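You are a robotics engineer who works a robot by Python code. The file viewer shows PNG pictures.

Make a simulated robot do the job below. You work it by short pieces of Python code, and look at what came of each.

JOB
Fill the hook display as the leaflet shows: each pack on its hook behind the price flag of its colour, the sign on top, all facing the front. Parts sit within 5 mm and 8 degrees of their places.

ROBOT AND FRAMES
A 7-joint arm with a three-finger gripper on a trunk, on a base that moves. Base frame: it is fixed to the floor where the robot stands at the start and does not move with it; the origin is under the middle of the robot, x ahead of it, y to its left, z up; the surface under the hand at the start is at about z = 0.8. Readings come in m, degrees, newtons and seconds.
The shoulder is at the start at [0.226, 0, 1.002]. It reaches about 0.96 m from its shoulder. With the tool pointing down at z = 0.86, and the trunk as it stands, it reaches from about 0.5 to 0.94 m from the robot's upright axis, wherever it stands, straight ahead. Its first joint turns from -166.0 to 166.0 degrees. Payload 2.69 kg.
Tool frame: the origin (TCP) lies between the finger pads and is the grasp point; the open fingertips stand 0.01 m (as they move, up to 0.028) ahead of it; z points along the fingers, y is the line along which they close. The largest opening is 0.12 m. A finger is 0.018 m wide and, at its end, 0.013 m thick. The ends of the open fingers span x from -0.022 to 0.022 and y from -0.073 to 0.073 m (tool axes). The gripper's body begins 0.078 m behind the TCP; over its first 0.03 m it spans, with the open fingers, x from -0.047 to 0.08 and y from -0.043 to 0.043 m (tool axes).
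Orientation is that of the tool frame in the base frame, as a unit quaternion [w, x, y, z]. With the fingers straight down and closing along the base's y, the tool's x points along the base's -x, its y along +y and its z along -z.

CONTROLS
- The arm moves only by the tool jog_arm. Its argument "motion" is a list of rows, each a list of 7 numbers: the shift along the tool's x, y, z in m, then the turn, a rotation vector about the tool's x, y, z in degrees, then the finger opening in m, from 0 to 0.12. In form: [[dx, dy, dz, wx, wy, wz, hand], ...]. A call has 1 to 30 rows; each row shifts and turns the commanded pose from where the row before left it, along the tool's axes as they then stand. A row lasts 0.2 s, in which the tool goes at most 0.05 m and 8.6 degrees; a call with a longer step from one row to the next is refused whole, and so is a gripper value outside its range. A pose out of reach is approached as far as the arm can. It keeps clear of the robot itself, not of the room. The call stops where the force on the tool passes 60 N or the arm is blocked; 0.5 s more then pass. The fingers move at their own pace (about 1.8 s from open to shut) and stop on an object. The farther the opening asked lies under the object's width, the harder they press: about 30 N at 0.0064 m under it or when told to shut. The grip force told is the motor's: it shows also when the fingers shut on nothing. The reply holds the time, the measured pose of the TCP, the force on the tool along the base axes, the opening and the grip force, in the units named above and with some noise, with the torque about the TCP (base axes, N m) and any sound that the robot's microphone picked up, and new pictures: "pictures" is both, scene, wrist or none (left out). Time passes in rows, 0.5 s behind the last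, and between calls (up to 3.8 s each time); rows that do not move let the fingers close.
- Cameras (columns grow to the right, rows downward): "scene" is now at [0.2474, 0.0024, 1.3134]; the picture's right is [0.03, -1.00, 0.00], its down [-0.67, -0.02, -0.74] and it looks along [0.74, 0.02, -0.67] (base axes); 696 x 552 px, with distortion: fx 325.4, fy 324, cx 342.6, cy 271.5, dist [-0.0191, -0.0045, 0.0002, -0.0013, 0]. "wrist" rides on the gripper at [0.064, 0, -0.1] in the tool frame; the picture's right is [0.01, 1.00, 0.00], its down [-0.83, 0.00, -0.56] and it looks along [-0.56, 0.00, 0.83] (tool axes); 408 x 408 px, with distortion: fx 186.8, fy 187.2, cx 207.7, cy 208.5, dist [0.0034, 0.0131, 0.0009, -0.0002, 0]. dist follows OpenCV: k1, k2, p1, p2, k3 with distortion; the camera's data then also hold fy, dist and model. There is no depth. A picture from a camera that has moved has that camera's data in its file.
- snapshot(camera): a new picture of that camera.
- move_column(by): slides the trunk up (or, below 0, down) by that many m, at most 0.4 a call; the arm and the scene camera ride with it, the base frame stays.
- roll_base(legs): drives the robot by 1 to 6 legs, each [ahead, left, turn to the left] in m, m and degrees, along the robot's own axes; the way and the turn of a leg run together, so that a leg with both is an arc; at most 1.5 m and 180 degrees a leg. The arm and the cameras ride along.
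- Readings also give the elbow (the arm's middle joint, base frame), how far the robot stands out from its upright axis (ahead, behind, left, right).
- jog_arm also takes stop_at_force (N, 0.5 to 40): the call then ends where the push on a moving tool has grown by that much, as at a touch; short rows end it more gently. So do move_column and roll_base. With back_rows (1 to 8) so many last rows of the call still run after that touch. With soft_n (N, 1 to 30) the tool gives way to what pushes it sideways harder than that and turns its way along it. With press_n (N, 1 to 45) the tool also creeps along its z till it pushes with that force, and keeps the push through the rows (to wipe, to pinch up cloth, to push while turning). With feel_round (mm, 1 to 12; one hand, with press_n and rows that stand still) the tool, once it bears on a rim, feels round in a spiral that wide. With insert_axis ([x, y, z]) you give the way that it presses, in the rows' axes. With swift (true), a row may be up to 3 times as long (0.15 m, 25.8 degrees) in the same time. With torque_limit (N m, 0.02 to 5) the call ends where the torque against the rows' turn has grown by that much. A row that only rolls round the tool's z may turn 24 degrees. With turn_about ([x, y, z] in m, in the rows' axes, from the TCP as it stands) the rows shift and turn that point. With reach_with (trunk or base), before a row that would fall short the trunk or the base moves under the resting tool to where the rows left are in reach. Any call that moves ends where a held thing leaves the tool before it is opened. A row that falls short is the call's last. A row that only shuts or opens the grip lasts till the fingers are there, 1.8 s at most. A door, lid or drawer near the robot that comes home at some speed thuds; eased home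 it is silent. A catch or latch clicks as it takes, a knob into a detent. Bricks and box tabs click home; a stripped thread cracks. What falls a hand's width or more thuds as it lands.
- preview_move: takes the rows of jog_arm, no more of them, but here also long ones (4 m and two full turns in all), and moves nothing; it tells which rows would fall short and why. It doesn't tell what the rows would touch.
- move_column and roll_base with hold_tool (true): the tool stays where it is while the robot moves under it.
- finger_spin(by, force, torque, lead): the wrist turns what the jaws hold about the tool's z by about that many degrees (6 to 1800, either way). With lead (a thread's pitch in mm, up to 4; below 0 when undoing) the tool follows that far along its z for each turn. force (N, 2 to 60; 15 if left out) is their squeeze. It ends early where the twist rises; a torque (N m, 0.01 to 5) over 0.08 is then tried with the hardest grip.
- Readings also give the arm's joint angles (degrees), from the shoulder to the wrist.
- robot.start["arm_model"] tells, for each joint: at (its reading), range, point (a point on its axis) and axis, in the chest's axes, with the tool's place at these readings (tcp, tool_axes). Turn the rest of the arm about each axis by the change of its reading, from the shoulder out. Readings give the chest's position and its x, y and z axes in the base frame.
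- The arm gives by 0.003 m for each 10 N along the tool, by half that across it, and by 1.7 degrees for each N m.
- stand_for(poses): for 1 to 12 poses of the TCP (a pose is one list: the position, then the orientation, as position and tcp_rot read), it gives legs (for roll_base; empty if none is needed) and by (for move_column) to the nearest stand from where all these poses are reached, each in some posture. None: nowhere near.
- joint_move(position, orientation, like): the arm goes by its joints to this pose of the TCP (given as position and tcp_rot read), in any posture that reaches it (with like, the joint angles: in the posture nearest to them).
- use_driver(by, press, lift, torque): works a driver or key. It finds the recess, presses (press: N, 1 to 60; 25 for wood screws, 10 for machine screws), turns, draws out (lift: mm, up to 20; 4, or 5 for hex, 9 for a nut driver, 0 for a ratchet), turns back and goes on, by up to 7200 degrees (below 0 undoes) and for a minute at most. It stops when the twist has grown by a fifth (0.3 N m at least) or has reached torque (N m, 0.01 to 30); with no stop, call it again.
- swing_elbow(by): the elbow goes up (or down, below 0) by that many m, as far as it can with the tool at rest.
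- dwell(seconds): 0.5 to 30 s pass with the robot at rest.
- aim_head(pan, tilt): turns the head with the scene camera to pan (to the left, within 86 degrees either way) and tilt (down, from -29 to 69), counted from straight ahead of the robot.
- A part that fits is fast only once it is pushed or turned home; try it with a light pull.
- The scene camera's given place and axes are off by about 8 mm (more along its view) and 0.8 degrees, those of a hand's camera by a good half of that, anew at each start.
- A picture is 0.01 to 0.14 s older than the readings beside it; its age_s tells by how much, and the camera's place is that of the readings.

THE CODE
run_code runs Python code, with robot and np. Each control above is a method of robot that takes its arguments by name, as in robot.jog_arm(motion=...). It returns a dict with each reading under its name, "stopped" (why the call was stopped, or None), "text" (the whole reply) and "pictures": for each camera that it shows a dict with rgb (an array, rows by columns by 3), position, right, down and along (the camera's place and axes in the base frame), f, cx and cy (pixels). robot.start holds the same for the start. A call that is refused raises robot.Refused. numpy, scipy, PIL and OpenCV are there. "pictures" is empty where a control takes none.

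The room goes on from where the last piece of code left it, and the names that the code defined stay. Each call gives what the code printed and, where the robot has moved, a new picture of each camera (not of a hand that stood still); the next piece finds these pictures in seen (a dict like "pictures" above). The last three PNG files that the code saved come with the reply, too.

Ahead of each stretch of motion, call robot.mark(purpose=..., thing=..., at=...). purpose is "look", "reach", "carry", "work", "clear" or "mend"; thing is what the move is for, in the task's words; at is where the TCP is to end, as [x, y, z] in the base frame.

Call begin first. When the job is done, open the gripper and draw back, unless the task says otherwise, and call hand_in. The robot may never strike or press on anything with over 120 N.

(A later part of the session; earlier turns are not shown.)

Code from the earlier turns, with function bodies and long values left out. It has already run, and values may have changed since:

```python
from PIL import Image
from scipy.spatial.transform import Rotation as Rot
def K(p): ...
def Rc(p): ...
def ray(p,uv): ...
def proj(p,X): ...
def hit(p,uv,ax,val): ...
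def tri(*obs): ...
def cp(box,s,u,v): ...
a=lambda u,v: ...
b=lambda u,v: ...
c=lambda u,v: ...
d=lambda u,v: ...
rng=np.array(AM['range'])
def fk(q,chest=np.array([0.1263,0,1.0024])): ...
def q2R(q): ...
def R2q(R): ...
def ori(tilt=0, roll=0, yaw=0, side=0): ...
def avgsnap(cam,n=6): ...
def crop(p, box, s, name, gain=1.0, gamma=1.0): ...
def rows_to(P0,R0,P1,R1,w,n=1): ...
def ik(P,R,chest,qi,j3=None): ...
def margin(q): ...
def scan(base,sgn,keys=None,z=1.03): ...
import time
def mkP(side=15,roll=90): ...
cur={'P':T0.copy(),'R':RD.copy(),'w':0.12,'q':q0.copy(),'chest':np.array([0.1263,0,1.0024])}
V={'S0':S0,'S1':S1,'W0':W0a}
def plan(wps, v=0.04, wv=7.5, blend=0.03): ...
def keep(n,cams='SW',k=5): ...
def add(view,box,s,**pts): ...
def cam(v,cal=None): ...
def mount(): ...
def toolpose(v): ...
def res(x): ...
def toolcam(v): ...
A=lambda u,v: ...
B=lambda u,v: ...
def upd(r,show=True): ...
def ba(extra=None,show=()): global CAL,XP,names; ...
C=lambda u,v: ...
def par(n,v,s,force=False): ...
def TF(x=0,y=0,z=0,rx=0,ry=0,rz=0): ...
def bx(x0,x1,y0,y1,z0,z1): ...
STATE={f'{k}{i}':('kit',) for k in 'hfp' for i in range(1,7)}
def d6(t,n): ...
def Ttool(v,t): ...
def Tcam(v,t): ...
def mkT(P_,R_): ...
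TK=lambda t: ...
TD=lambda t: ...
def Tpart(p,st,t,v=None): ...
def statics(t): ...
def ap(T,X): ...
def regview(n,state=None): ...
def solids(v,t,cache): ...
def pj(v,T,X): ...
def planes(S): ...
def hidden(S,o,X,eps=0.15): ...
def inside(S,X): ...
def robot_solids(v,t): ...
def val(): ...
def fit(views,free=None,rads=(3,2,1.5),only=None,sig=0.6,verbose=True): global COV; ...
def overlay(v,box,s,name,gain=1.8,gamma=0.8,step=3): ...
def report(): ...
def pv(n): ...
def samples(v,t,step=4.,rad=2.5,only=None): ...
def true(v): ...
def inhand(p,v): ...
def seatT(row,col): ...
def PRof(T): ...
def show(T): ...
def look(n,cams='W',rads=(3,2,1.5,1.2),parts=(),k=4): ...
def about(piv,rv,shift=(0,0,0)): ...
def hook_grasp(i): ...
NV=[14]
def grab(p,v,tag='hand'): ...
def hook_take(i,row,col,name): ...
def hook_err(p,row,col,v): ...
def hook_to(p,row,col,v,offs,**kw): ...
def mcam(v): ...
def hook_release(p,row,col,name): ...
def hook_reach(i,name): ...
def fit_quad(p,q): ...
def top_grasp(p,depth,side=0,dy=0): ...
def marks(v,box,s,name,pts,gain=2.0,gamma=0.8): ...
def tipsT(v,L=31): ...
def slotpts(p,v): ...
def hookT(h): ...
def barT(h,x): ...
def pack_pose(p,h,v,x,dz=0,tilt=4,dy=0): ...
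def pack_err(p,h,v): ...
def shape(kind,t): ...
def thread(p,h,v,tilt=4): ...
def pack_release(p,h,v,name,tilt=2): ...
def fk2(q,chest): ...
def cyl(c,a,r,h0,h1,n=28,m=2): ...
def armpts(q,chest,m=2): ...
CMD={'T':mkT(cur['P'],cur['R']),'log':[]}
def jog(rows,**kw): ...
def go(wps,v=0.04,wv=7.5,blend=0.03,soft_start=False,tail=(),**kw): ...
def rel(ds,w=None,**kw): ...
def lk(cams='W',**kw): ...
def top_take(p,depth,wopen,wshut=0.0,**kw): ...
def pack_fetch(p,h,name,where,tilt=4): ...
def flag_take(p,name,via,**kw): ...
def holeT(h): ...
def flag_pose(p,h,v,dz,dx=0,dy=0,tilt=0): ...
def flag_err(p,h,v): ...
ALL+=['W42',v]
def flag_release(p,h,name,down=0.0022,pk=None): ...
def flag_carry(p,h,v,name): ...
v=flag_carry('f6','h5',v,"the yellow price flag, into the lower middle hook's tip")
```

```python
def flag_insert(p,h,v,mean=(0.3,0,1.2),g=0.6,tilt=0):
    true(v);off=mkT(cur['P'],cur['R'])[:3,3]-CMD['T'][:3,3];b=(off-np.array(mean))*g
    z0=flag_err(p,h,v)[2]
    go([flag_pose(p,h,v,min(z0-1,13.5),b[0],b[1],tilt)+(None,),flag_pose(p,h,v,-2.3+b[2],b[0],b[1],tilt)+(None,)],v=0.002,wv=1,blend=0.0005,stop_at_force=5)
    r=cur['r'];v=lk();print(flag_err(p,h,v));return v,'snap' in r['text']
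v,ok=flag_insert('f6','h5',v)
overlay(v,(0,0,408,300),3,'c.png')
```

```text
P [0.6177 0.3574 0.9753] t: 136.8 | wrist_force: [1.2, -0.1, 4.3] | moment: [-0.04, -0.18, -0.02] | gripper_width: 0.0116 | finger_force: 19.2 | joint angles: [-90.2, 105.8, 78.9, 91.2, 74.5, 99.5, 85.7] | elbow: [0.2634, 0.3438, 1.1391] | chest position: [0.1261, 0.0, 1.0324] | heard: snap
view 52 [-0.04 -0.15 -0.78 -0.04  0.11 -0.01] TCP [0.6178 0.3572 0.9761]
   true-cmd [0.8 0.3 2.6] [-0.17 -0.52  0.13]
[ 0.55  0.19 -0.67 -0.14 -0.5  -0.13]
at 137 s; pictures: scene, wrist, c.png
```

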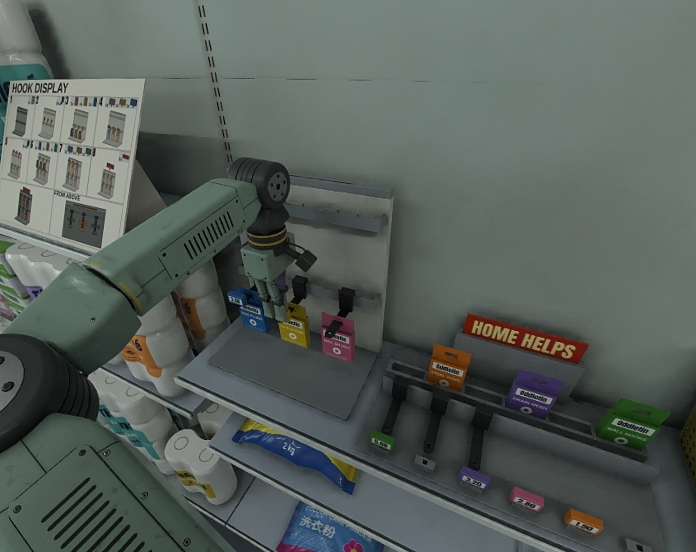

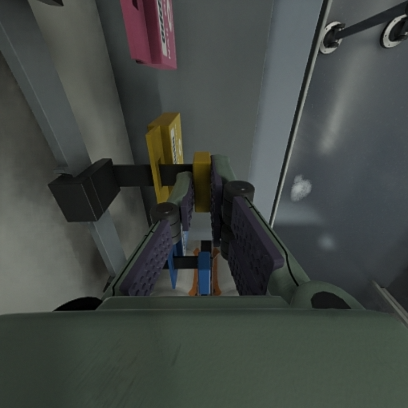

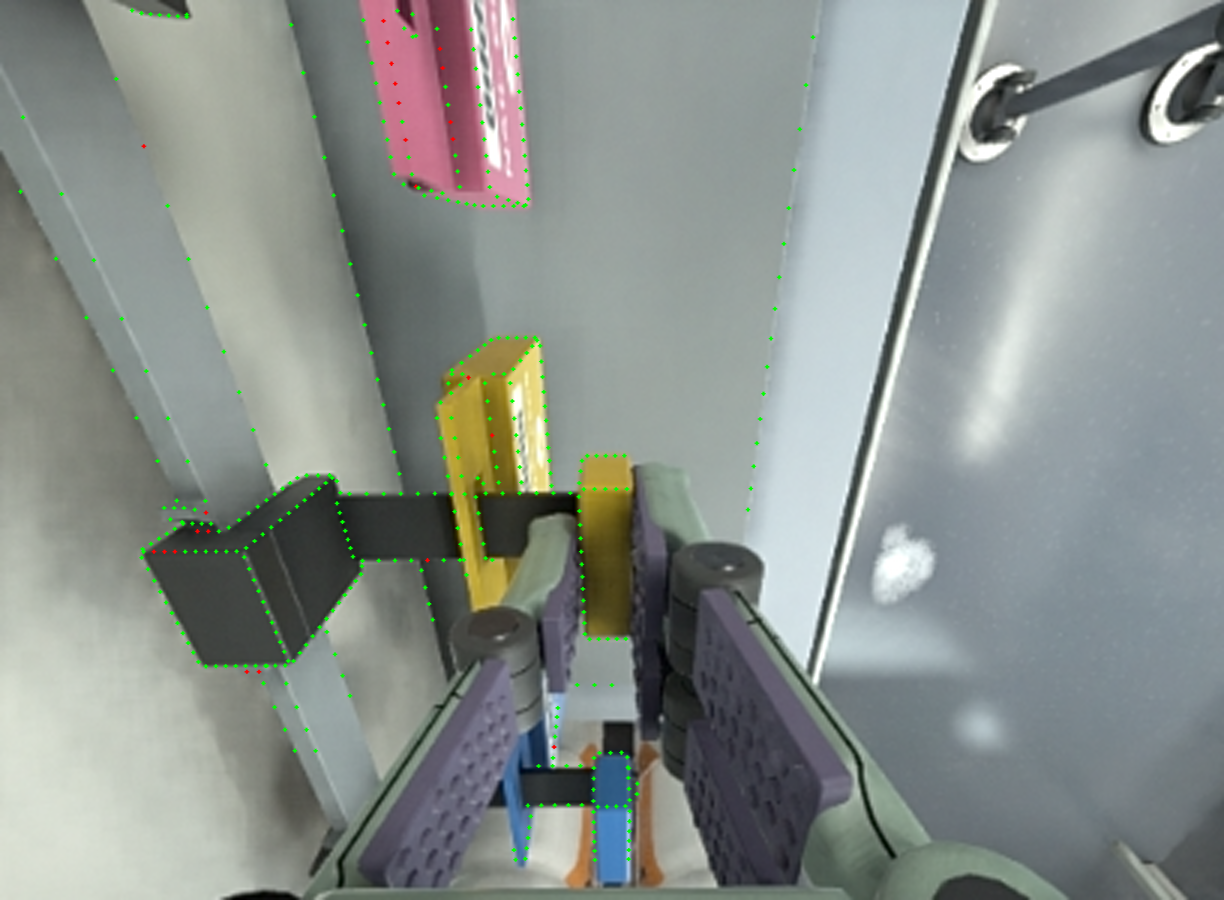

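```python
def flag_try(p,h,name):
    robot.mark(purpose="work", thing=name+", tried with a light pull", at=list(cur['P']+[0,0,0.003]))
    e=flag_err(p,h,f'W{NV[0]}')[2];up=(2.3-e+0.45*max(cur['r']['wrist_force'][2]+1,0))/1000
    r=rel([[0,0,up/3]]*3+[[0,0,0]]*3,stop_at_force=9);v=lk();print(flag_err(p,h,v));return r['mean force'][2]
f_=flag_try('f6','h5',"the yellow price flag")
assert f_<-0.5
v=flag_release('f6','h5',"the yellow price flag",pk='p1')
overlay(v,(0,0,408,300),3,'a.png')
v=flag_take('f4',"the pink price flag",[[0.57,0.30,1.005],[0.55,0.1,0.98]])
v=flag_carry('f4','h6',v,"the pink price flag, into the lower right hook's tip")
overlay(v,(0,0,408,300),3,'c.png')
```

```text
P [0.6172 0.3579 0.979 ] t: 138.2 | wrist_force: [-0.6, -0.5, -1.2] | mean force: [0.12, 0.14, -0.57] | moment: [-0.01, 0.03, -0.01] | gripper_width: 0.0116 | finger_force: 20.1 | joint angles: [-89.9, 106.2, 78.8, 90.7, 74.2, 100.0, 85.8] | elbow: [0.2638, 0.3441, 1.1401] | chest position: [0.1262, 0.0001, 1.0323]
view 53 [ 0.61 -0.26  0.05 -0.04  0.24 -0.07] TCP [0.6174 0.3569 0.9789]
   true-cmd [0.4 0.  0.1] [-0.27 -0.16  0.19]
[-0.01 -0.18  2.18 -0.17 -0.16 -0.03]
P [0.6091 0.3571 1.0054] t: 139.9 | wrist_force: [0.3, 0.2, 0.1] | moment: [0.02, 0.02, 0.01] | gripper_width: 0.0213 | finger_force: 0.1 | joint angles: [-90.7, 108.0, 76.6, 90.1, 72.3, 102.1, 86.2] | elbow: [0.2586, 0.3396, 1.1513] | chest position: [0.1262, 0.0001, 1.0323]
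view 54 [ 1.25 -0.33 -0.18 -0.01  0.1   0.09] TCP [0.6094 0.3557 1.0055]
   true-cmd [ 0.3 -1.1  0.9] [-0.14 -0.17  0.1 ]
f6 [ 0.5   0.32 -0.54 -0.23 -0.25 -0.94] h5 [-0.25  0.1  -0.06  0.11 -1.41 -0.22] p1 [-34.07   0.69  -4.49  -0.76   0.73   0.15]
P [ 0.5308 -0.1118  0.8783] t: 143.7 | wrist_force: [-0.3, 0.5, -0.9] | moment: [-0.02, 0.01, 0.01] | gripper_width: 0.0265 | finger_force: 0.2 | joint angles: [-50.5, 106.9, 81.2, 136.0, 72.0, 84.0, 3.8] | elbow: [0.4698, 0.2432, 1.1425] | chest position: [0.1262, 0.0001, 1.0322]
view 55 [ 0.44 -0.53 -0.13  0.03  0.09 -0.  ] TCP [ 0.5314 -0.1124  0.8784]
   true-cmd [ 2.  -1.  -0.7] [-0.16 -0.09 -0.09]
P [ 0.5303 -0.1126  0.8521] t: 145.7 | wrist_force: [-0.9, 0.1, 0.6] | mean force: [0.1, 0.37, 0.14] | moment: [0.01, 0.0, 0.0] | gripper_width: 0.012 | finger_force: 19.3 | joint angles: [-49.7, 105.7, 85.4, 137.0, 75.9, 81.9, 2.3] | elbow: [0.4782, 0.2409, 1.1297] | chest position: [0.1262, 0.0001, 1.0322]
view 56 [ 0.27 -0.51 -0.35  0.02  0.03 -0.02] TCP [ 0.5308 -0.1129  0.8524]
   true-cmd [ 2.1 -1.  -1.3] [-0.01 -0.09  0.24]
in tool [ 0.1209  0.9236 14.9572]
P [0.6191 0.251  0.9935] t: 149.3 | wrist_force: [0.4, 0.6, 0.1] | moment: [0.03, 0.0, 0.0] | gripper_width: 0.012 | finger_force: 19.7 | joint angles: [-87.0, 106.8, 73.7, 103.0, 70.1, 101.4, 68.8] | elbow: [0.2776, 0.3386, 1.1457] | chest position: [0.1262, 0.0001, 1.0326]
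view 57 [ 0.51  0.21  0.42 -0.16  0.09  0.02] TCP [0.6186 0.2503 0.9931]
   true-cmd [0.4 0.7 0.3] [0.06 0.13 0.17]
[ 0.27  1.25 16.05 -0.23  0.33  0.1 ] [ 0.1271  0.5146 15.4009]
at 149 s; pictures: scene, wrist, a.png, c.png
```

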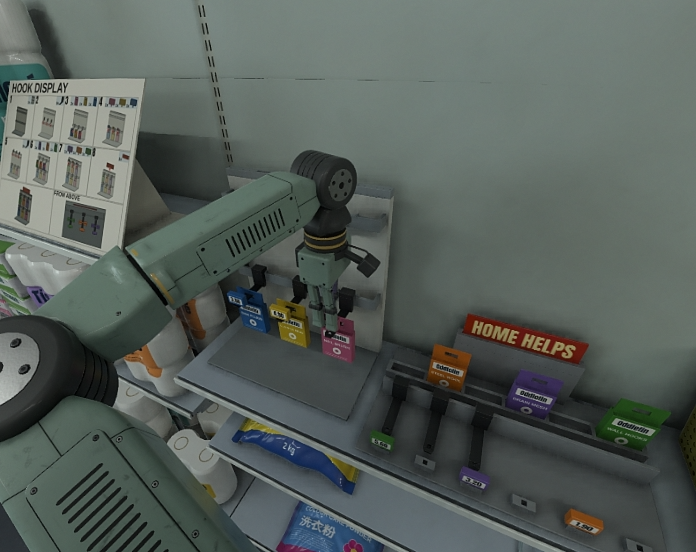

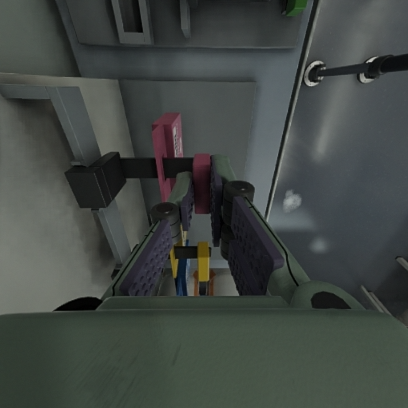

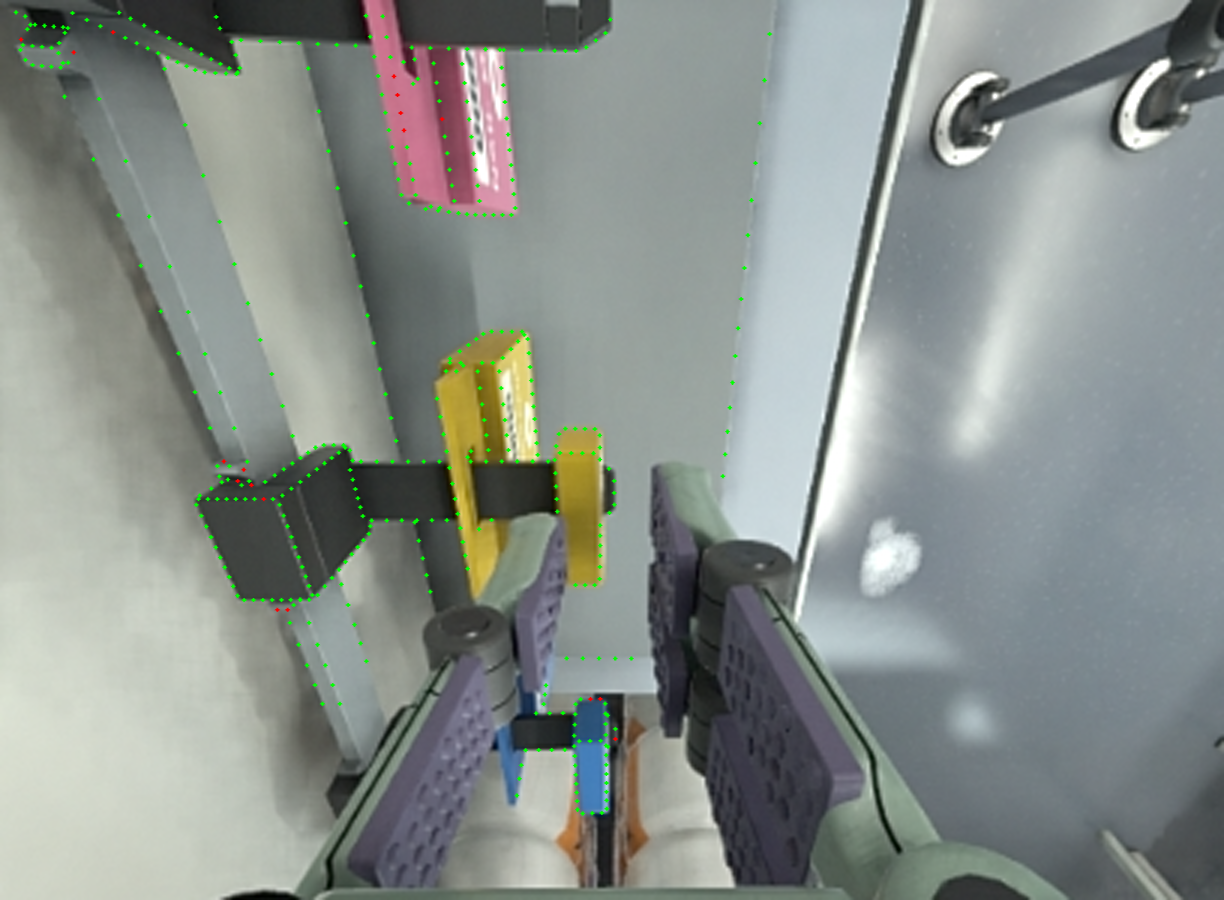

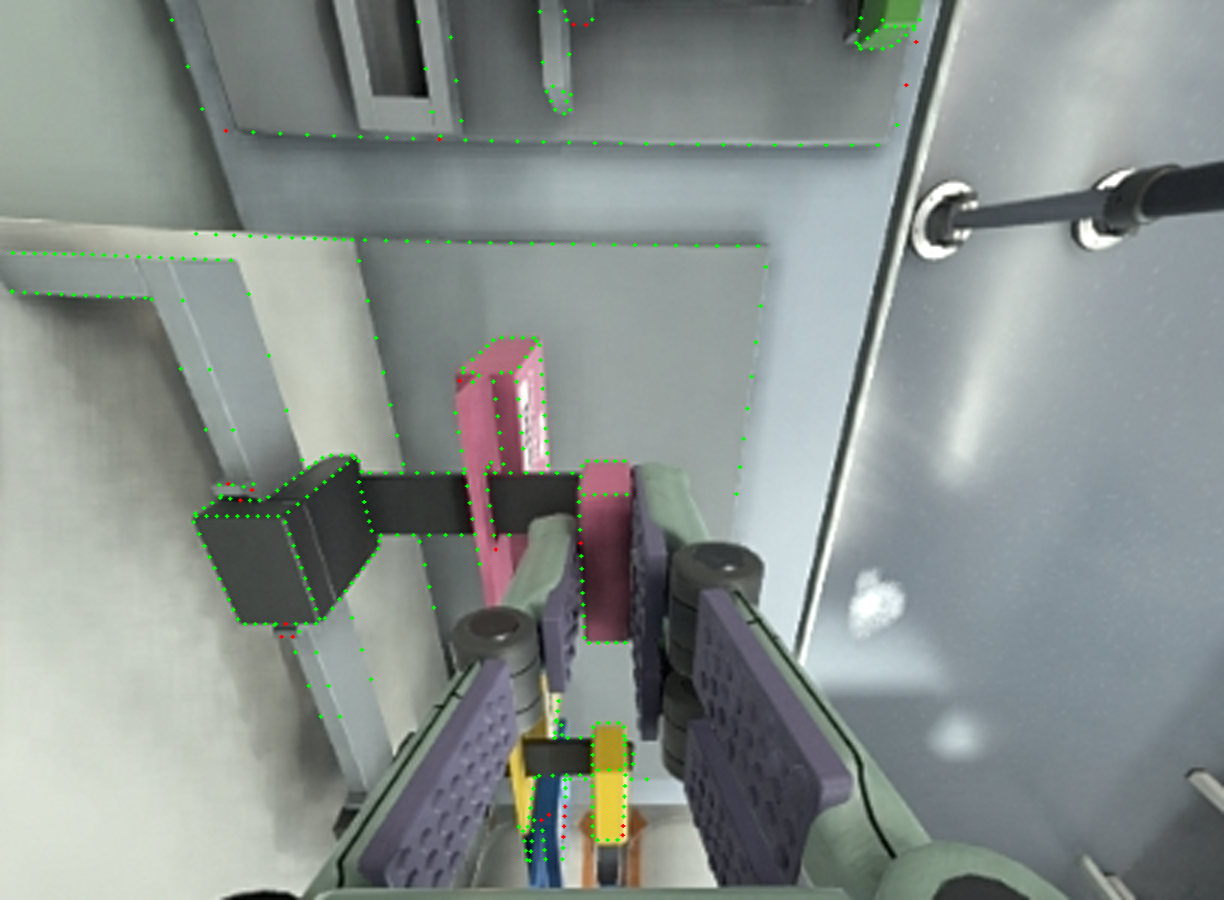

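```python
v,ok=flag_insert('f4','h6',v,mean=(0.5,-0.1,0.4))
if ok:
    f_=flag_try('f4','h6',"the pink price flag")
    if f_<-0.4: v=flag_release('f4','h6',"the pink price flag",pk='p3')
overlay(v,(0,0,408,300),3,'c.png')
```

```text
P [0.6182 0.2491 0.9751] t: 151.8 | wrist_force: [0.6, 1.2, 3.5] | moment: [0.02, -0.11, 0.01] | gripper_width: 0.012 | finger_force: 20.0 | joint angles: [-87.6, 105.4, 74.8, 105.3, 71.9, 99.5, 67.9] | elbow: [0.2727, 0.3421, 1.1398] | chest position: [0.126, 0.0001, 1.0327] | heard: snap
view 58 [ 0.38 -0.63 -0.71 -0.08  0.06 -0.03] TCP [0.6187 0.2486 0.9758]
   true-cmd [ 0.6 -0.2  1.5] [ 0.13 -0.43  0.28]
[ 0.58 -0.36 -1.19  0.06 -0.58  0.16]
P [0.6171 0.2503 0.9785] t: 153.2 | wrist_force: [-1.1, 0.7, -0.6] | mean force: [-1.2, 0.24, -0.43] | moment: [0.0, 0.08, 0.02] | gripper_width: 0.012 | finger_force: 19.3 | joint angles: [-87.4, 105.7, 74.7, 104.9, 71.5, 99.9, 68.0] | elbow: [0.2758, 0.3424, 1.1368] | chest position: [0.1262, 0.0001, 1.0326]
view 59 [ 1.36 -1.22  0.2   0.04  0.17 -0.02] TCP [0.6184 0.2487 0.9783]
   true-cmd [ 0.2 -0.1 -1.6] [ 0.05 -0.12  0.23]
[ 0.08 -0.32  1.2   0.05 -0.3   0.17]
P [0.6103 0.2489 1.0057] t: 154.8 | wrist_force: [0.8, 0.6, 0.4] | moment: [-0.03, -0.01, -0.03] | gripper_width: 0.0211 | finger_force: 0.2 | joint angles: [-88.2, 107.5, 72.0, 104.0, 69.2, 102.1, 68.4] | elbow: [0.2711, 0.338, 1.1511] | chest position: [0.1261, 0.0001, 1.0326]
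view 60 [ 0.57 -0.57  0.17 -0.02  0.02 -0.08] TCP [0.6108 0.2483 1.0055]
   true-cmd [ 0.6 -0.5 -0.2] [ 0.19 -0.08  0.27]
f4 [ 0.42  0.17 -0.01 -1.03 -0.12 -1.29] h6 [-0.22 -0.69 -0.05 -0.13 -1.44  0.02] p3 [-34.31   1.17  -3.4   -0.1    0.62   0.03]
at 155 s; pictures: scene, wrist, c.png
```

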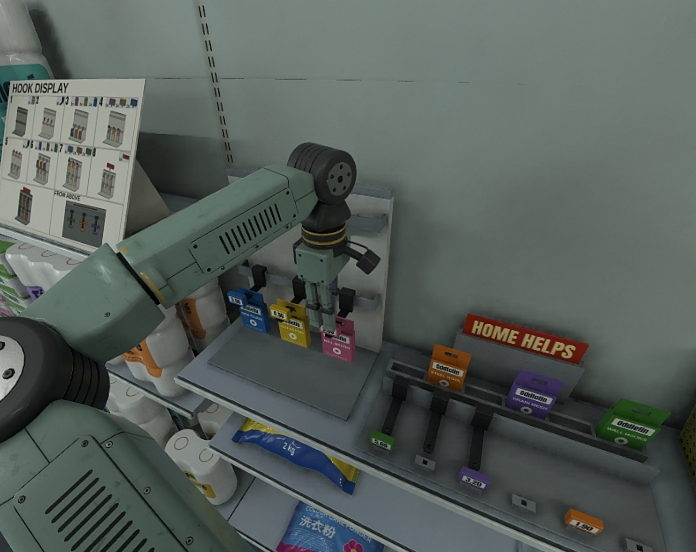

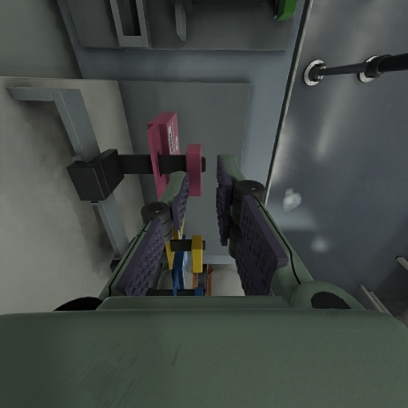

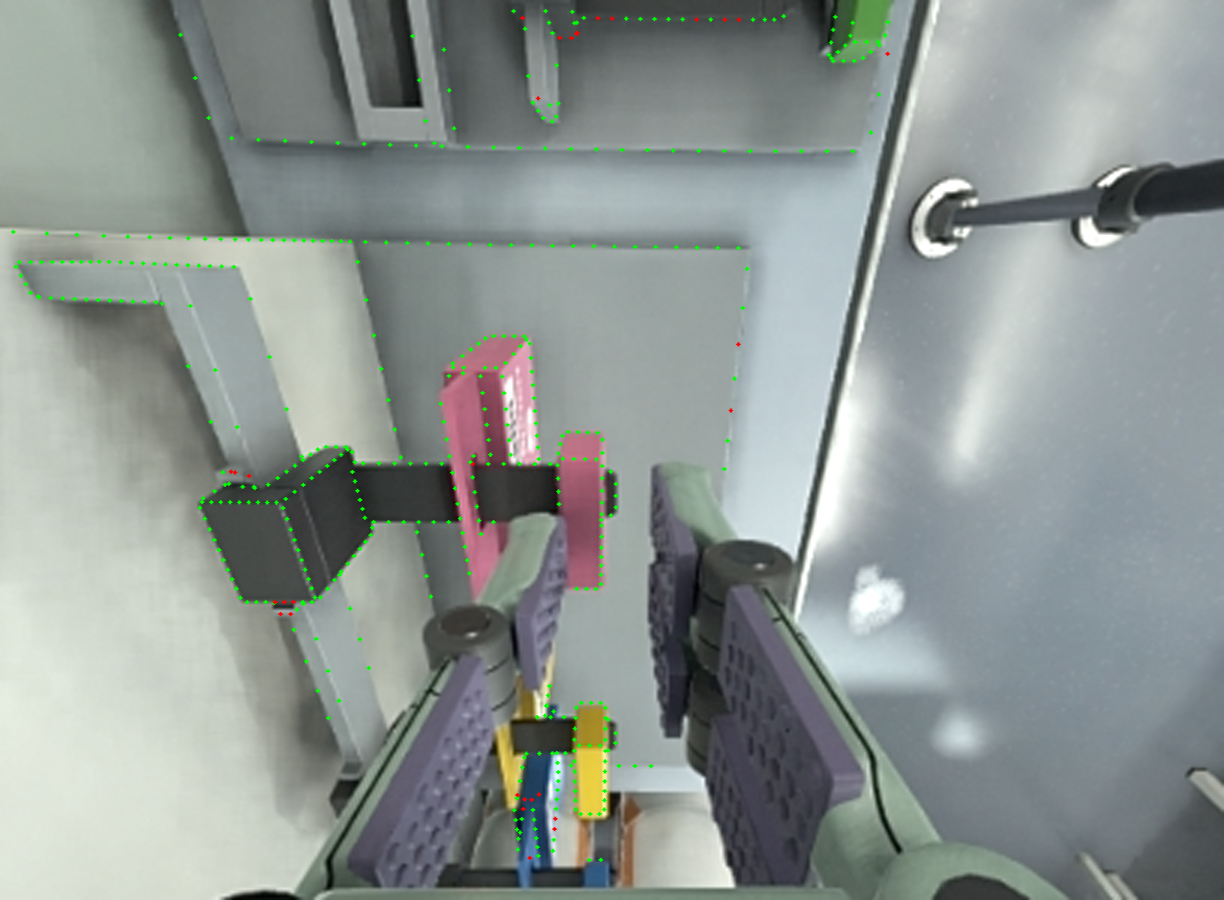

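```python
def best(Pp,R_,base,z=1.033):
    ch=np.array([0.1263+base[0],base[1],z]);b=None;q=np.array([-70,115,60,80,60,100,60.])
    for j3 in (60,70,80,90,100,50,40,30):
        q_,e=ik(np.array(Pp),R_,ch,q,j3)
        if e<1:
            m=np.minimum(q_-rng[:,0],rng[:,1]-q_)[:6].min()
            if b is None or m>b[0]: b=(m,q_)
    return -99 if b is None else round(b[0])
ys=(0.25,0.355,0.46)
for base in [(0,0),(-0.04,0.05),(0,0.1),(-0.04,0.15),(0,0.2)]:
    print(base,'hook',[best([0.62,y,1.165],ori(16,180),base) for y in ys])
    for tl in (4,8): print('   pack tilt',tl,[(best([0.58,y,1.145],ori(tl,-90),base),best([0.65,y,1.16],ori(tl,-90),base)) for y in ys],'pick',best([0.70,-0.26,0.99],ori(0,-90),base))
    for sd in (-20,-10,0,15): print('   flag side',sd,[best(np.array([0.617,y,1.135])-ori(1.4,-90,side=sd)@[0,0,0.0305],ori(1.4,-90,side=sd),base) for y in ys])
    print('   sign',[(sd,best(np.array([0.737,0.356,1.232])-ori(0,-90,side=sd)@[0,0,0.0305],ori(0,-90,side=sd),base)) for sd in (-60,-40,-20,0,20,40,60,80)])
```

```text
(0, 0) hook [4, 9, 8]
   pack tilt 4 [(4, 1), (4, 0), (3, 2)] pick 14
   pack tilt 8 [(5, 2), (3, 5), (4, 4)] pick 14
   flag side -20 [2, -2, -99]
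   flag side -10 [1, 0, -99]
   flag side 0 [-2, -1, 0]
   flag side 15 [-5, 1, 1]
   sign [(-60, -99), (-40, -99), (-20, -99), (0, -99), (20, -99), (40, -3), (60, -3), (80, -2)]
(-0.04, 0.05) hook [5, 9, 7]
   pack tilt 4 [(3, 2), (3, 0), (2, 1)] pick 12
   pack tilt 8 [(6, 1), (3, 5), (5, 4)] pick 12
   flag side -20 [5, -1, -99]
   flag side -10 [2, 0, -6]
   flag side 0 [-1, -1, -1]
   flag side 15 [-4, 1, 0]
   sign [(-60, -99), (-40, -99), (-20, -99), (0, -99), (20, -99), (40, -5), (60, -3), (80, -5)]
(0, 0.1) hook [8, 5, 9]
   pack tilt 4 [(-2, 1), (4, 1), (4, 0)] pick 12
   pack tilt 8 [(2, 5), (6, 2), (3, 5)] pick 12
   flag side -20 [5, 2, -3]
   flag side -10 [4, 2, -1]
   flag side 0 [2, -2, -2]
   flag side 15 [-4, -5, 2]
   sign [(-60, -99), (-40, -99), (-20, -99), (0, -99), (20, -9), (40, -9), (60, -10), (80, -12)]
(-0.04, 0.15) hook [3, 6, 9]
   pack tilt 4 [(2, -2), (3, 2), (3, 0)] pick 13
   pack tilt 8 [(-1, 3), (6, 1), (2, 5)] pick 13
   flag side -20 [6, 4, -1]
   flag side -10 [3, 2, 1]
   flag side 0 [-2, -1, -2]
   flag side 15 [-7, -3, 0]
   sign [(-60, -99), (-40, -99), (-20, -99), (0, -99), (20, -8), (40, -8), (60, -10), (80, -12)]
(0, 0.2) hook [7, 8, 5]
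   pack tilt 4 [(1, 4), (-2, 1), (3, 1)] pick 13
   pack tilt 8 [(7, 1), (2, 5), (6, 2)] pick 13
   flag side -20 [5, 5, 1]
   flag side -10 [1, 3, 2]
   flag side 0 [-1, 1, -1]
   flag side 15 [-5, -4, -6]
   sign [(-60, -9), (-40, -99), (-20, -15), (0, -10), (20, -12), (40, -13), (60, -15), (80, -17)]
at 155 s; pictures: none, as the robot has not moved
```

```python
from scipy.optimize import minimize
def best2(Pp,R_,base,z=1.034,starts=([-70,115,70,80,70,105,60.],)):
    ch=np.array([0.1263+base[0],base[1],z]);out=(-99,None)
    for s0 in starts:
        q,e=ik(np.array(Pp),R_,ch,np.array(s0))
        if e>1: continue
        def eq(x):
            p,Rm,_=fk(x[:7],ch);return np.r_[(p-Pp)*100,np.degrees(Rot.from_matrix(R_.T@Rm).as_rotvec())]
        s=minimize(lambda x:-x[7],np.r_[q,-10],method='SLSQP',constraints=[{'type':'eq','fun':eq},{'type':'ineq','fun':lambda x:np.r_[x[:6]-rng[:6,0],rng[:6,1]-x[:6]]-x[7]}],options={'maxiter':60,'ftol':1e-3})
        if np.linalg.norm(eq(s.x))<.1 and s.x[7]>out[0]: out=(round(float(s.x[7]),1),np.round(s.x[:7]))
    return out
tipP=lambda X,R_:np.array(X)-R_@[0,0,0.0305]
t_=time.time()
for base in [(0,0),(0,-0.06),(0.06,-0.05)]:
    print(base)
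    for tl in (4,8): print('   pack tilt',tl,[(best2([0.58,y,1.145],ori(tl,-90),base)[0],best2([0.65,y,1.16],ori(tl,-90),base)[0]) for y in ys])
    for sd in (-25,-15,0,15,30,45): print('   flag side',sd,[best2(tipP([0.617,y,1.133],ori(1.4,-90,side=sd)),ori(1.4,-90,side=sd),base)[0] for y in ys])
    print('   sign',[(sd,best2(tipP([0.737,0.356,1.225],ori(0,-90,side=sd)),ori(0,-90,side=sd),base)[0]) for sd in (20,40,60,80)])
print(time.time()-t_)
```

```text
(0, 0)
   pack tilt 4 [(5.6, 3.8), (5.1, 3.3), (4.2, 2.0)]
   pack tilt 8 [(7.8, 6.0), (7.4, 5.6), (6.4, 4.3)]
   flag side -25 [4.0, -2.5, -99]
   flag side -15 [3.5, -0.1, -99]
   flag side 0 [2.3, 1.7, 0.7]
   flag side 15 [0.7, 2.4, 4.2]
   flag side 30 [-1.4, 2.3, 6.1]
   flag side 45 [-3.9, 1.4, 6.9]
   sign [(20, -99), (40, -2.0), (60, -1.5), (80, -2.0)]
(0, -0.06)
   pack tilt 4 [(5.4, 3.6), (4.6, 2.7), (3.2, -99)]
   pack tilt 8 [(7.6, 5.8), (6.9, 5.0), (5.3, -99)]
   flag side -25 [0.6, -99, -99]
   flag side -15 [1.6, -3.3, -99]
   flag side 0 [2.0, 1.3, -99]
   flag side 15 [1.7, 3.4, 5.2]
   flag side 30 [0.7, 4.4, 8.3]
   flag side 45 [-0.9, 4.5, 10.2]
   sign [(20, -99), (40, 1.2), (60, 2.4), (80, 2.6)]
(0.06, -0.05)
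   pack tilt 4 [(5.8, 4.0), (5.0, 3.3), (3.9, 1.7)]
   pack tilt 8 [(8.0, 6.3), (7.3, 5.6), (5.9, 3.9)]
   flag side -25 [2.0, -5.0, -99]
   flag side -15 [2.4, -1.4, -99]
   flag side 0 [2.5, 1.8, 0.6]
   flag side 15 [1.9, 3.5, 5.1]
   flag side 30 [0.6, 4.3, 8.0]
   flag side 45 [-1.4, 4.2, 9.8]
   sign [(20, -3.7), (40, -1.2), (60, -0.2), (80, -0.5)]
2.9588067531585693
at 155 s; pictures: none, as the robot has not moved
```

```python
st2=([-70,115,70,80,70,105,60.],[-30,90,110,70,120,110,30.])
for base in [(0,0),(0,-0.1),(0,-0.2)]:
    print(base)
    for dy in (0,0.06):
        for sd in (25,35,45):
            R_=ori(0,-90,side=sd);R2=ori(2,-90,side=sd)
            a_=best2(tipP([0.758,-0.074+dy,0.975],R_),R_,base,starts=st2);b_=best2(tipP([0.737,0.356+dy,1.214],R2),R2,base,starts=st2)
            print('  dy',dy,'side',sd,'pick',a_,None if a_[1] is None else fk(a_[1],np.array([0.1263+base[0],base[1],1.034]))[2][3].round(2),'place',b_)
def pvw(wps):
    rows=[];P0,R0=cur['P'],cur['R']
    for p_,R_ in wps: rows+=rows_to(P0,R0,p_,R_,cur['w']);P0,R0=np.array(p_),R_
    return robot.preview_move(motion=rows)['text']
RH=ori(16,180)
print(pvw([([0.56,0.16,1.0],ori(8,-130)),([0.565,-0.038,0.9],RH),([0.565,-0.038,0.84],RH),([0.565,-0.038,0.93],RH),([0.55,0.2,1.12],RH),([0.58,0.46,1.17],RH),([0.625,0.46,1.16],RH),([0.625,0.25,1.16],RH)]))
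print(pvw([([0.55,0.25,1.05],ori(6,-90)),([0.58,0.25,1.145],ori(6,-90)),([0.65,0.25,1.16],ori(6,-90)),([0.65,0.46,1.16],ori(6,-90)),([0.617,0.25,1.165],ori(1.4,-90)),([0.617,0.355,1.165],ori(1.4,-90)),([0.617,0.46,1.165],ori(1.4,-90))]))
```

```text
(0, 0)
  dy 0 side 25 pick (5.3, array([-24., 119.,  96.,  81.,  75., 110.,  36.])) [0.53 0.1  1.21] place (-1.9, array([-52., 126.,  79.,  41.,  99., 117., 106.]))
  dy 0 side 35 pick (2.6, array([-17., 121., 105.,  79.,  76., 112.,  36.])) [0.54 0.06 1.21] place (-1.1, array([-56., 125.,  77.,  55., 105., 116., 100.]))
  dy 0 side 45 pick (0.5, array([ -9., 124., 115.,  77.,  77., 115.,  37.])) [0.53 0.02 1.22] place (-0.6, array([-59., 125.,  78.,  65., 111., 116.,  96.]))
  dy 0.06 side 25 pick (5.9, array([-32., 118.,  93.,  86.,  78., 109.,  40.])) [0.52 0.14 1.2 ] place (0.9, array([-43., 123.,  72.,  19., 120., 114., 123.]))
  dy 0.06 side 35 pick (3.1, array([-26., 121., 100.,  85.,  79., 112.,  39.])) [0.52 0.11 1.21] place (1.8, array([-55., 122.,  75.,  45., 113., 113., 110.]))
  dy 0.06 side 45 pick (0.9, array([-19., 123., 109.,  84.,  81., 114.,  38.])) [0.53 0.07 1.22] place (2.6, array([-59., 121.,  76.,  59., 117., 112., 104.]))
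(0, -0.1)
  dy 0 side 25 pick (6.4, array([-38., 118.,  91.,  88.,  79., 109.,  43.])) [0.5  0.07 1.2 ] place (-99, None)
  dy 0 side 35 pick (3.7, array([-32., 120.,  98.,  87.,  82., 111.,  42.])) [0.51 0.04 1.21] place (4.0, array([-51., 120.,  71.,  35., 123., 111., 119.]))
  dy 0 side 45 pick (1.4, array([-26., 123., 106.,  87.,  84., 114.,  40.])) [0.52 0.   1.22] place (5.0, array([-58., 119.,  74.,  52., 123., 110., 110.]))
  dy 0.06 side 25 pick (7.2, array([-45., 117.,  90.,  89.,  82., 108.,  49.])) [0.48 0.1  1.2 ] place (-99, None)
  dy 0.06 side 35 pick (4.7, array([-40., 119.,  96.,  90.,  85., 110.,  46.])) [0.49 0.08 1.21] place (-99, None)
  dy 0.06 side 45 pick (2.4, array([-35., 122., 103.,  91.,  88., 113.,  44.])) [0.5  0.05 1.22] place (9.4, array([-54., 115.,  64.,  38., 139., 106., 122.]))
(0, -0.2)
  dy 0 side 25 pick (7.9, array([-49., 116.,  89.,  89.,  84., 107.,  53.])) [0.47 0.02 1.19] place (-99, None)
  dy 0 side 35 pick (5.5, array([-45., 118.,  94.,  91.,  88., 109.,  50.])) [0.48 0.   1.2 ] place (-99, None)
  dy 0 side 45 pick (3.3, array([-40., 121., 101.,  92.,  91., 112.,  47.])) [ 0.49 -0.03  1.21] place (8.1, array([-44., 116.,  54.,  17., 156.,  96., 133.]))
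  dy 0.06 side 25 pick (9.2, array([-55., 115.,  88.,  88.,  87., 106.,  60.])) [0.44 0.05 1.19] place (-99, None)
  dy 0.06 side 35 pick (7.0, array([-52., 117.,  93.,  91.,  91., 108.,  56.])) [0.45 0.03 1.2 ] place (-99, None)
  dy 0.06 side 45 pick (4.9, array([-47., 119.,  99.,  93.,  96., 110.,  53.])) [0.47 0.01 1.2 ] place (-99, None)
every row is in reach
would fall short: row 5, 6, 7 (row 5: the arm would meet the robot's body; short by 0.175 m and 4.0 degrees; another posture of the arm reaches the last pose; with reach_with the robot looks for a place from which the rows are in reach)
at 155 s; pictures: scene, wrist
```

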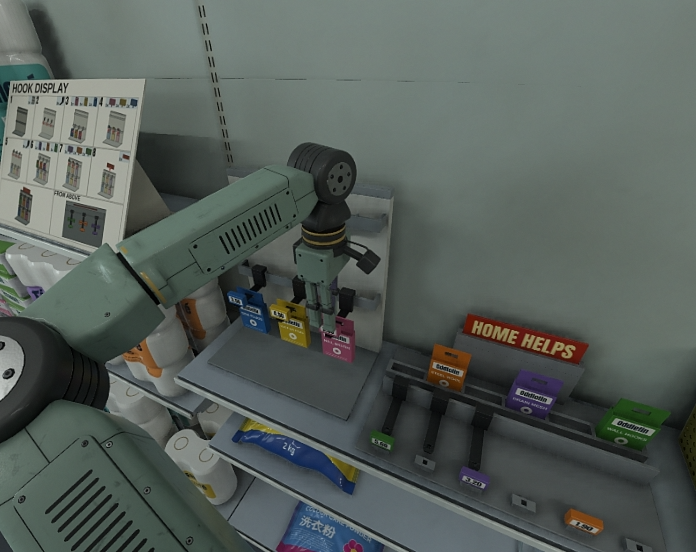

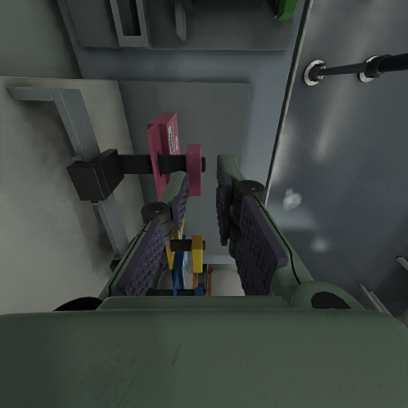

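```python
def hook_reach(i,name,via):
    Pg,Rg=hook_grasp(i)
    robot.mark(purpose="reach", thing=name, at=list(Pg))
    go([(p_,Rg if R_ is None else R_,0.036) for p_,R_ in via]+[(Pg+[0,0.005,0.09],Rg,0.036),(Pg+[0,0,0.03],Rg,0.036)])
    return lk()
def hook_take(i,row,col,name):
    Pg,Rg=hook_grasp(i);p=f'h{i}'
    go([(Pg+[0,0,0.0004],Rg,0.03)],v=0.015,tail=[[0,0,0,0,0,0,0.011]]*2)
    v=lk();grab(p,v);assert abs(cur['gw']-0.018)<0.0015
    Pt,Rt=PRof(seatT(row,col)@TF(ry=.1)@np.linalg.inv(STATE[p][1]));P0=cur['P'].copy()
    robot.mark(purpose="carry", thing=name, at=list(Pt))
    go([(P0+[-0.0003,0,0.014],None,None),(P0+[-0.002,0,0.024],None,None)],v=0.011,blend=0.001)
    go([(P0+[-0.005,0,0.09],None,None),([0.55,0.17,1.09],Rt,None),([0.57,Pt[1]-0.01,Pt[2]+0.035],Rt,None),(Pt+[-0.006,0,0.025],Rt,None)])
    v=lk();ALL.append(v);fit(ALL[-14:]+['S3','S7'],free=lambda n:n in('rz1','dtz','dcz') or n.split('.')[0] in (v,p+'hand'),rads=(2,1.5,1.2),verbose=False);true(v);print(hook_err(p,row,col,v),val()['rz1'],pv(v));return v
hook_reach(3,"the fourth hook",[([0.56,0.17,1.01],ori(6,-115))])
v=hook_take(3,1,1,"the fourth hook, to the upper rail's left seat")
overlay(v,(0,0,408,300),3,'a.png')
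```

```text
P [ 0.5627 -0.0368  0.8725] t: 158.3 | wrist_force: [-0.3, -0.8, 0.0] | moment: [0.03, 0.0, -0.04] | gripper_width: 0.0364 | finger_force: 0.1 | joint angles: [-67.5, 105.3, 80.4, 145.2, 89.2, 79.7, -80.7] | elbow: [0.3903, 0.3051, 1.1333] | chest position: [0.1261, 0.0001, 1.0321]
view 61 [-0.31  0.32  1.59  0.16 -0.    0.03] TCP [ 0.5629 -0.0368  0.8709]
   true-cmd [-0.2  0.5 -0.6] [0.06 0.   0.16]
P [ 0.5658 -0.0391  0.8404] t: 160.6 | wrist_force: [0.2, -0.1, 0.6] | mean force: [-0.1, 0.05, 0.15] | moment: [0.02, -0.02, -0.02] | gripper_width: 0.0181 | finger_force: 30.2 | joint angles: [-65.8, 104.0, 86.6, 145.7, 95.4, 78.0, -82.9] | elbow: [0.4011, 0.3054, 1.1229] | chest position: [0.1262, 0.0001, 1.032]
view 62 [-0.93 -0.73  0.09  0.13  0.05  0.13] TCP [ 0.565  -0.0381  0.8401]
   true-cmd [-0.5  0.1 -1.1] [ 0.32 -0.18  0.02]
P [ 0.5629 -0.0379  0.8634] t: 161.8 | wrist_force: [-0.6, -0.5, 0.0] | moment: [0.01, 0.02, -0.02] | gripper_width: 0.0181 | finger_force: 29.9 | joint angles: [-66.8, 105.3, 81.9, 145.4, 90.7, 79.3, -81.7] | elbow: [0.3953, 0.3029, 1.1337] | chest position: [0.1262, 0.0001, 1.032]
P [0.6177 0.4617 1.1611] t: 165.8 | wrist_force: [0.5, -0.1, -0.6] | moment: [0.0, 0.02, 0.02] | gripper_width: 0.0181 | finger_force: 29.8 | joint angles: [-84.2, 113.0, 64.0, 56.1, 78.0, 109.2, 18.0] | elbow: [0.2901, 0.3183, 1.1869] | chest position: [0.1255, -0.0002, 1.0304]
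view 63 [-0.51 -0.15  0.2  -0.03  0.04  0.04] TCP [0.6173 0.4618 1.1608]
   true-cmd [-1.6  0.8 -1.3] [ 0.09 -0.11 -0.02]
[-6.06  1.08 24.23  0.09  0.23 -0.29] 1141.0651069344394 [-0.53 -0.16  0.26 -0.04  0.04  0.04]
at 166 s; pictures: scene, wrist, a.png
```

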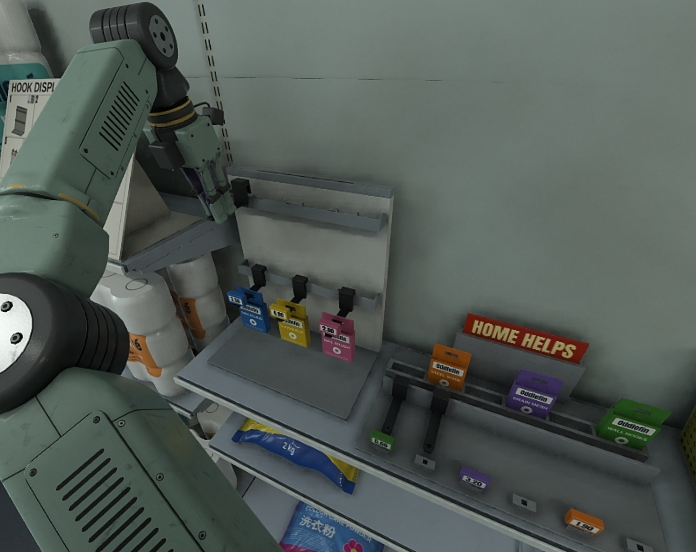

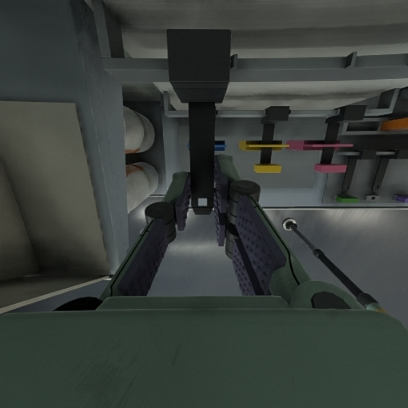

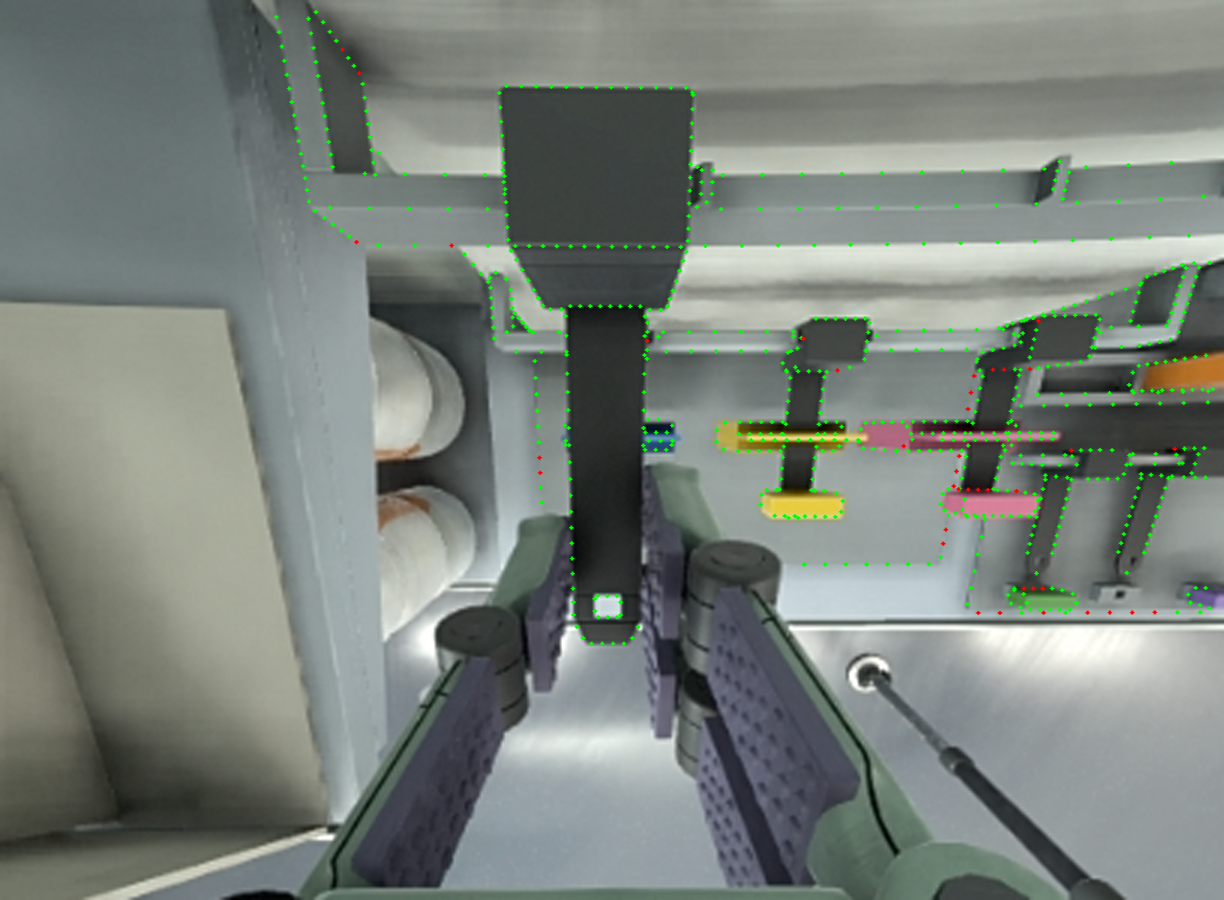

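```python
def hook_to(p,row,col,v,mean=(-0.3,0,-0.5),g=0.5):
    true(v);Hi=np.linalg.inv(inhand(p,v));b=(mkT(cur['P'],cur['R'])[:3,3]-CMD['T'][:3,3]-np.array(mean))*g
    wps=[PRof(seatT(row,col)@TF(x+b[0],b[1],z+b[2],ry=.1)@Hi)+(None,) for x,z in [(0.8,16),(0.8,9),(0.4,-1.2)]]
    go(wps,v=0.004,blend=0.001,stop_at_force=8);v=lk();print(hook_err(p,row,col,v));return v
v=hook_to('h3',1,1,v)
overlay(v,(0,0,408,300),3,'a.png')
```

```text
P [0.6227 0.461  1.137 ] t: 167.9 | wrist_force: [0.8, -0.6, 0.4] | moment: [0.03, -0.09, 0.04] | gripper_width: 0.0181 | finger_force: 30.1 | joint angles: [-85.4, 110.5, 64.6, 60.3, 78.4, 106.8, 15.6] | elbow: [0.2861, 0.3307, 1.1747] | chest position: [0.1253, -0.0002, 1.0305]
view 64 [ 0.78 -0.33  1.07 -0.1   0.12  0.08] TCP [0.624  0.4611 1.1362]
   true-cmd [-0.8  1.1  0.1] [ 0.21 -0.18  0.28]
[ 0.56  0.98 -0.35  0.09  0.06  0.28]
at 168 s; pictures: scene, wrist, a.png
```

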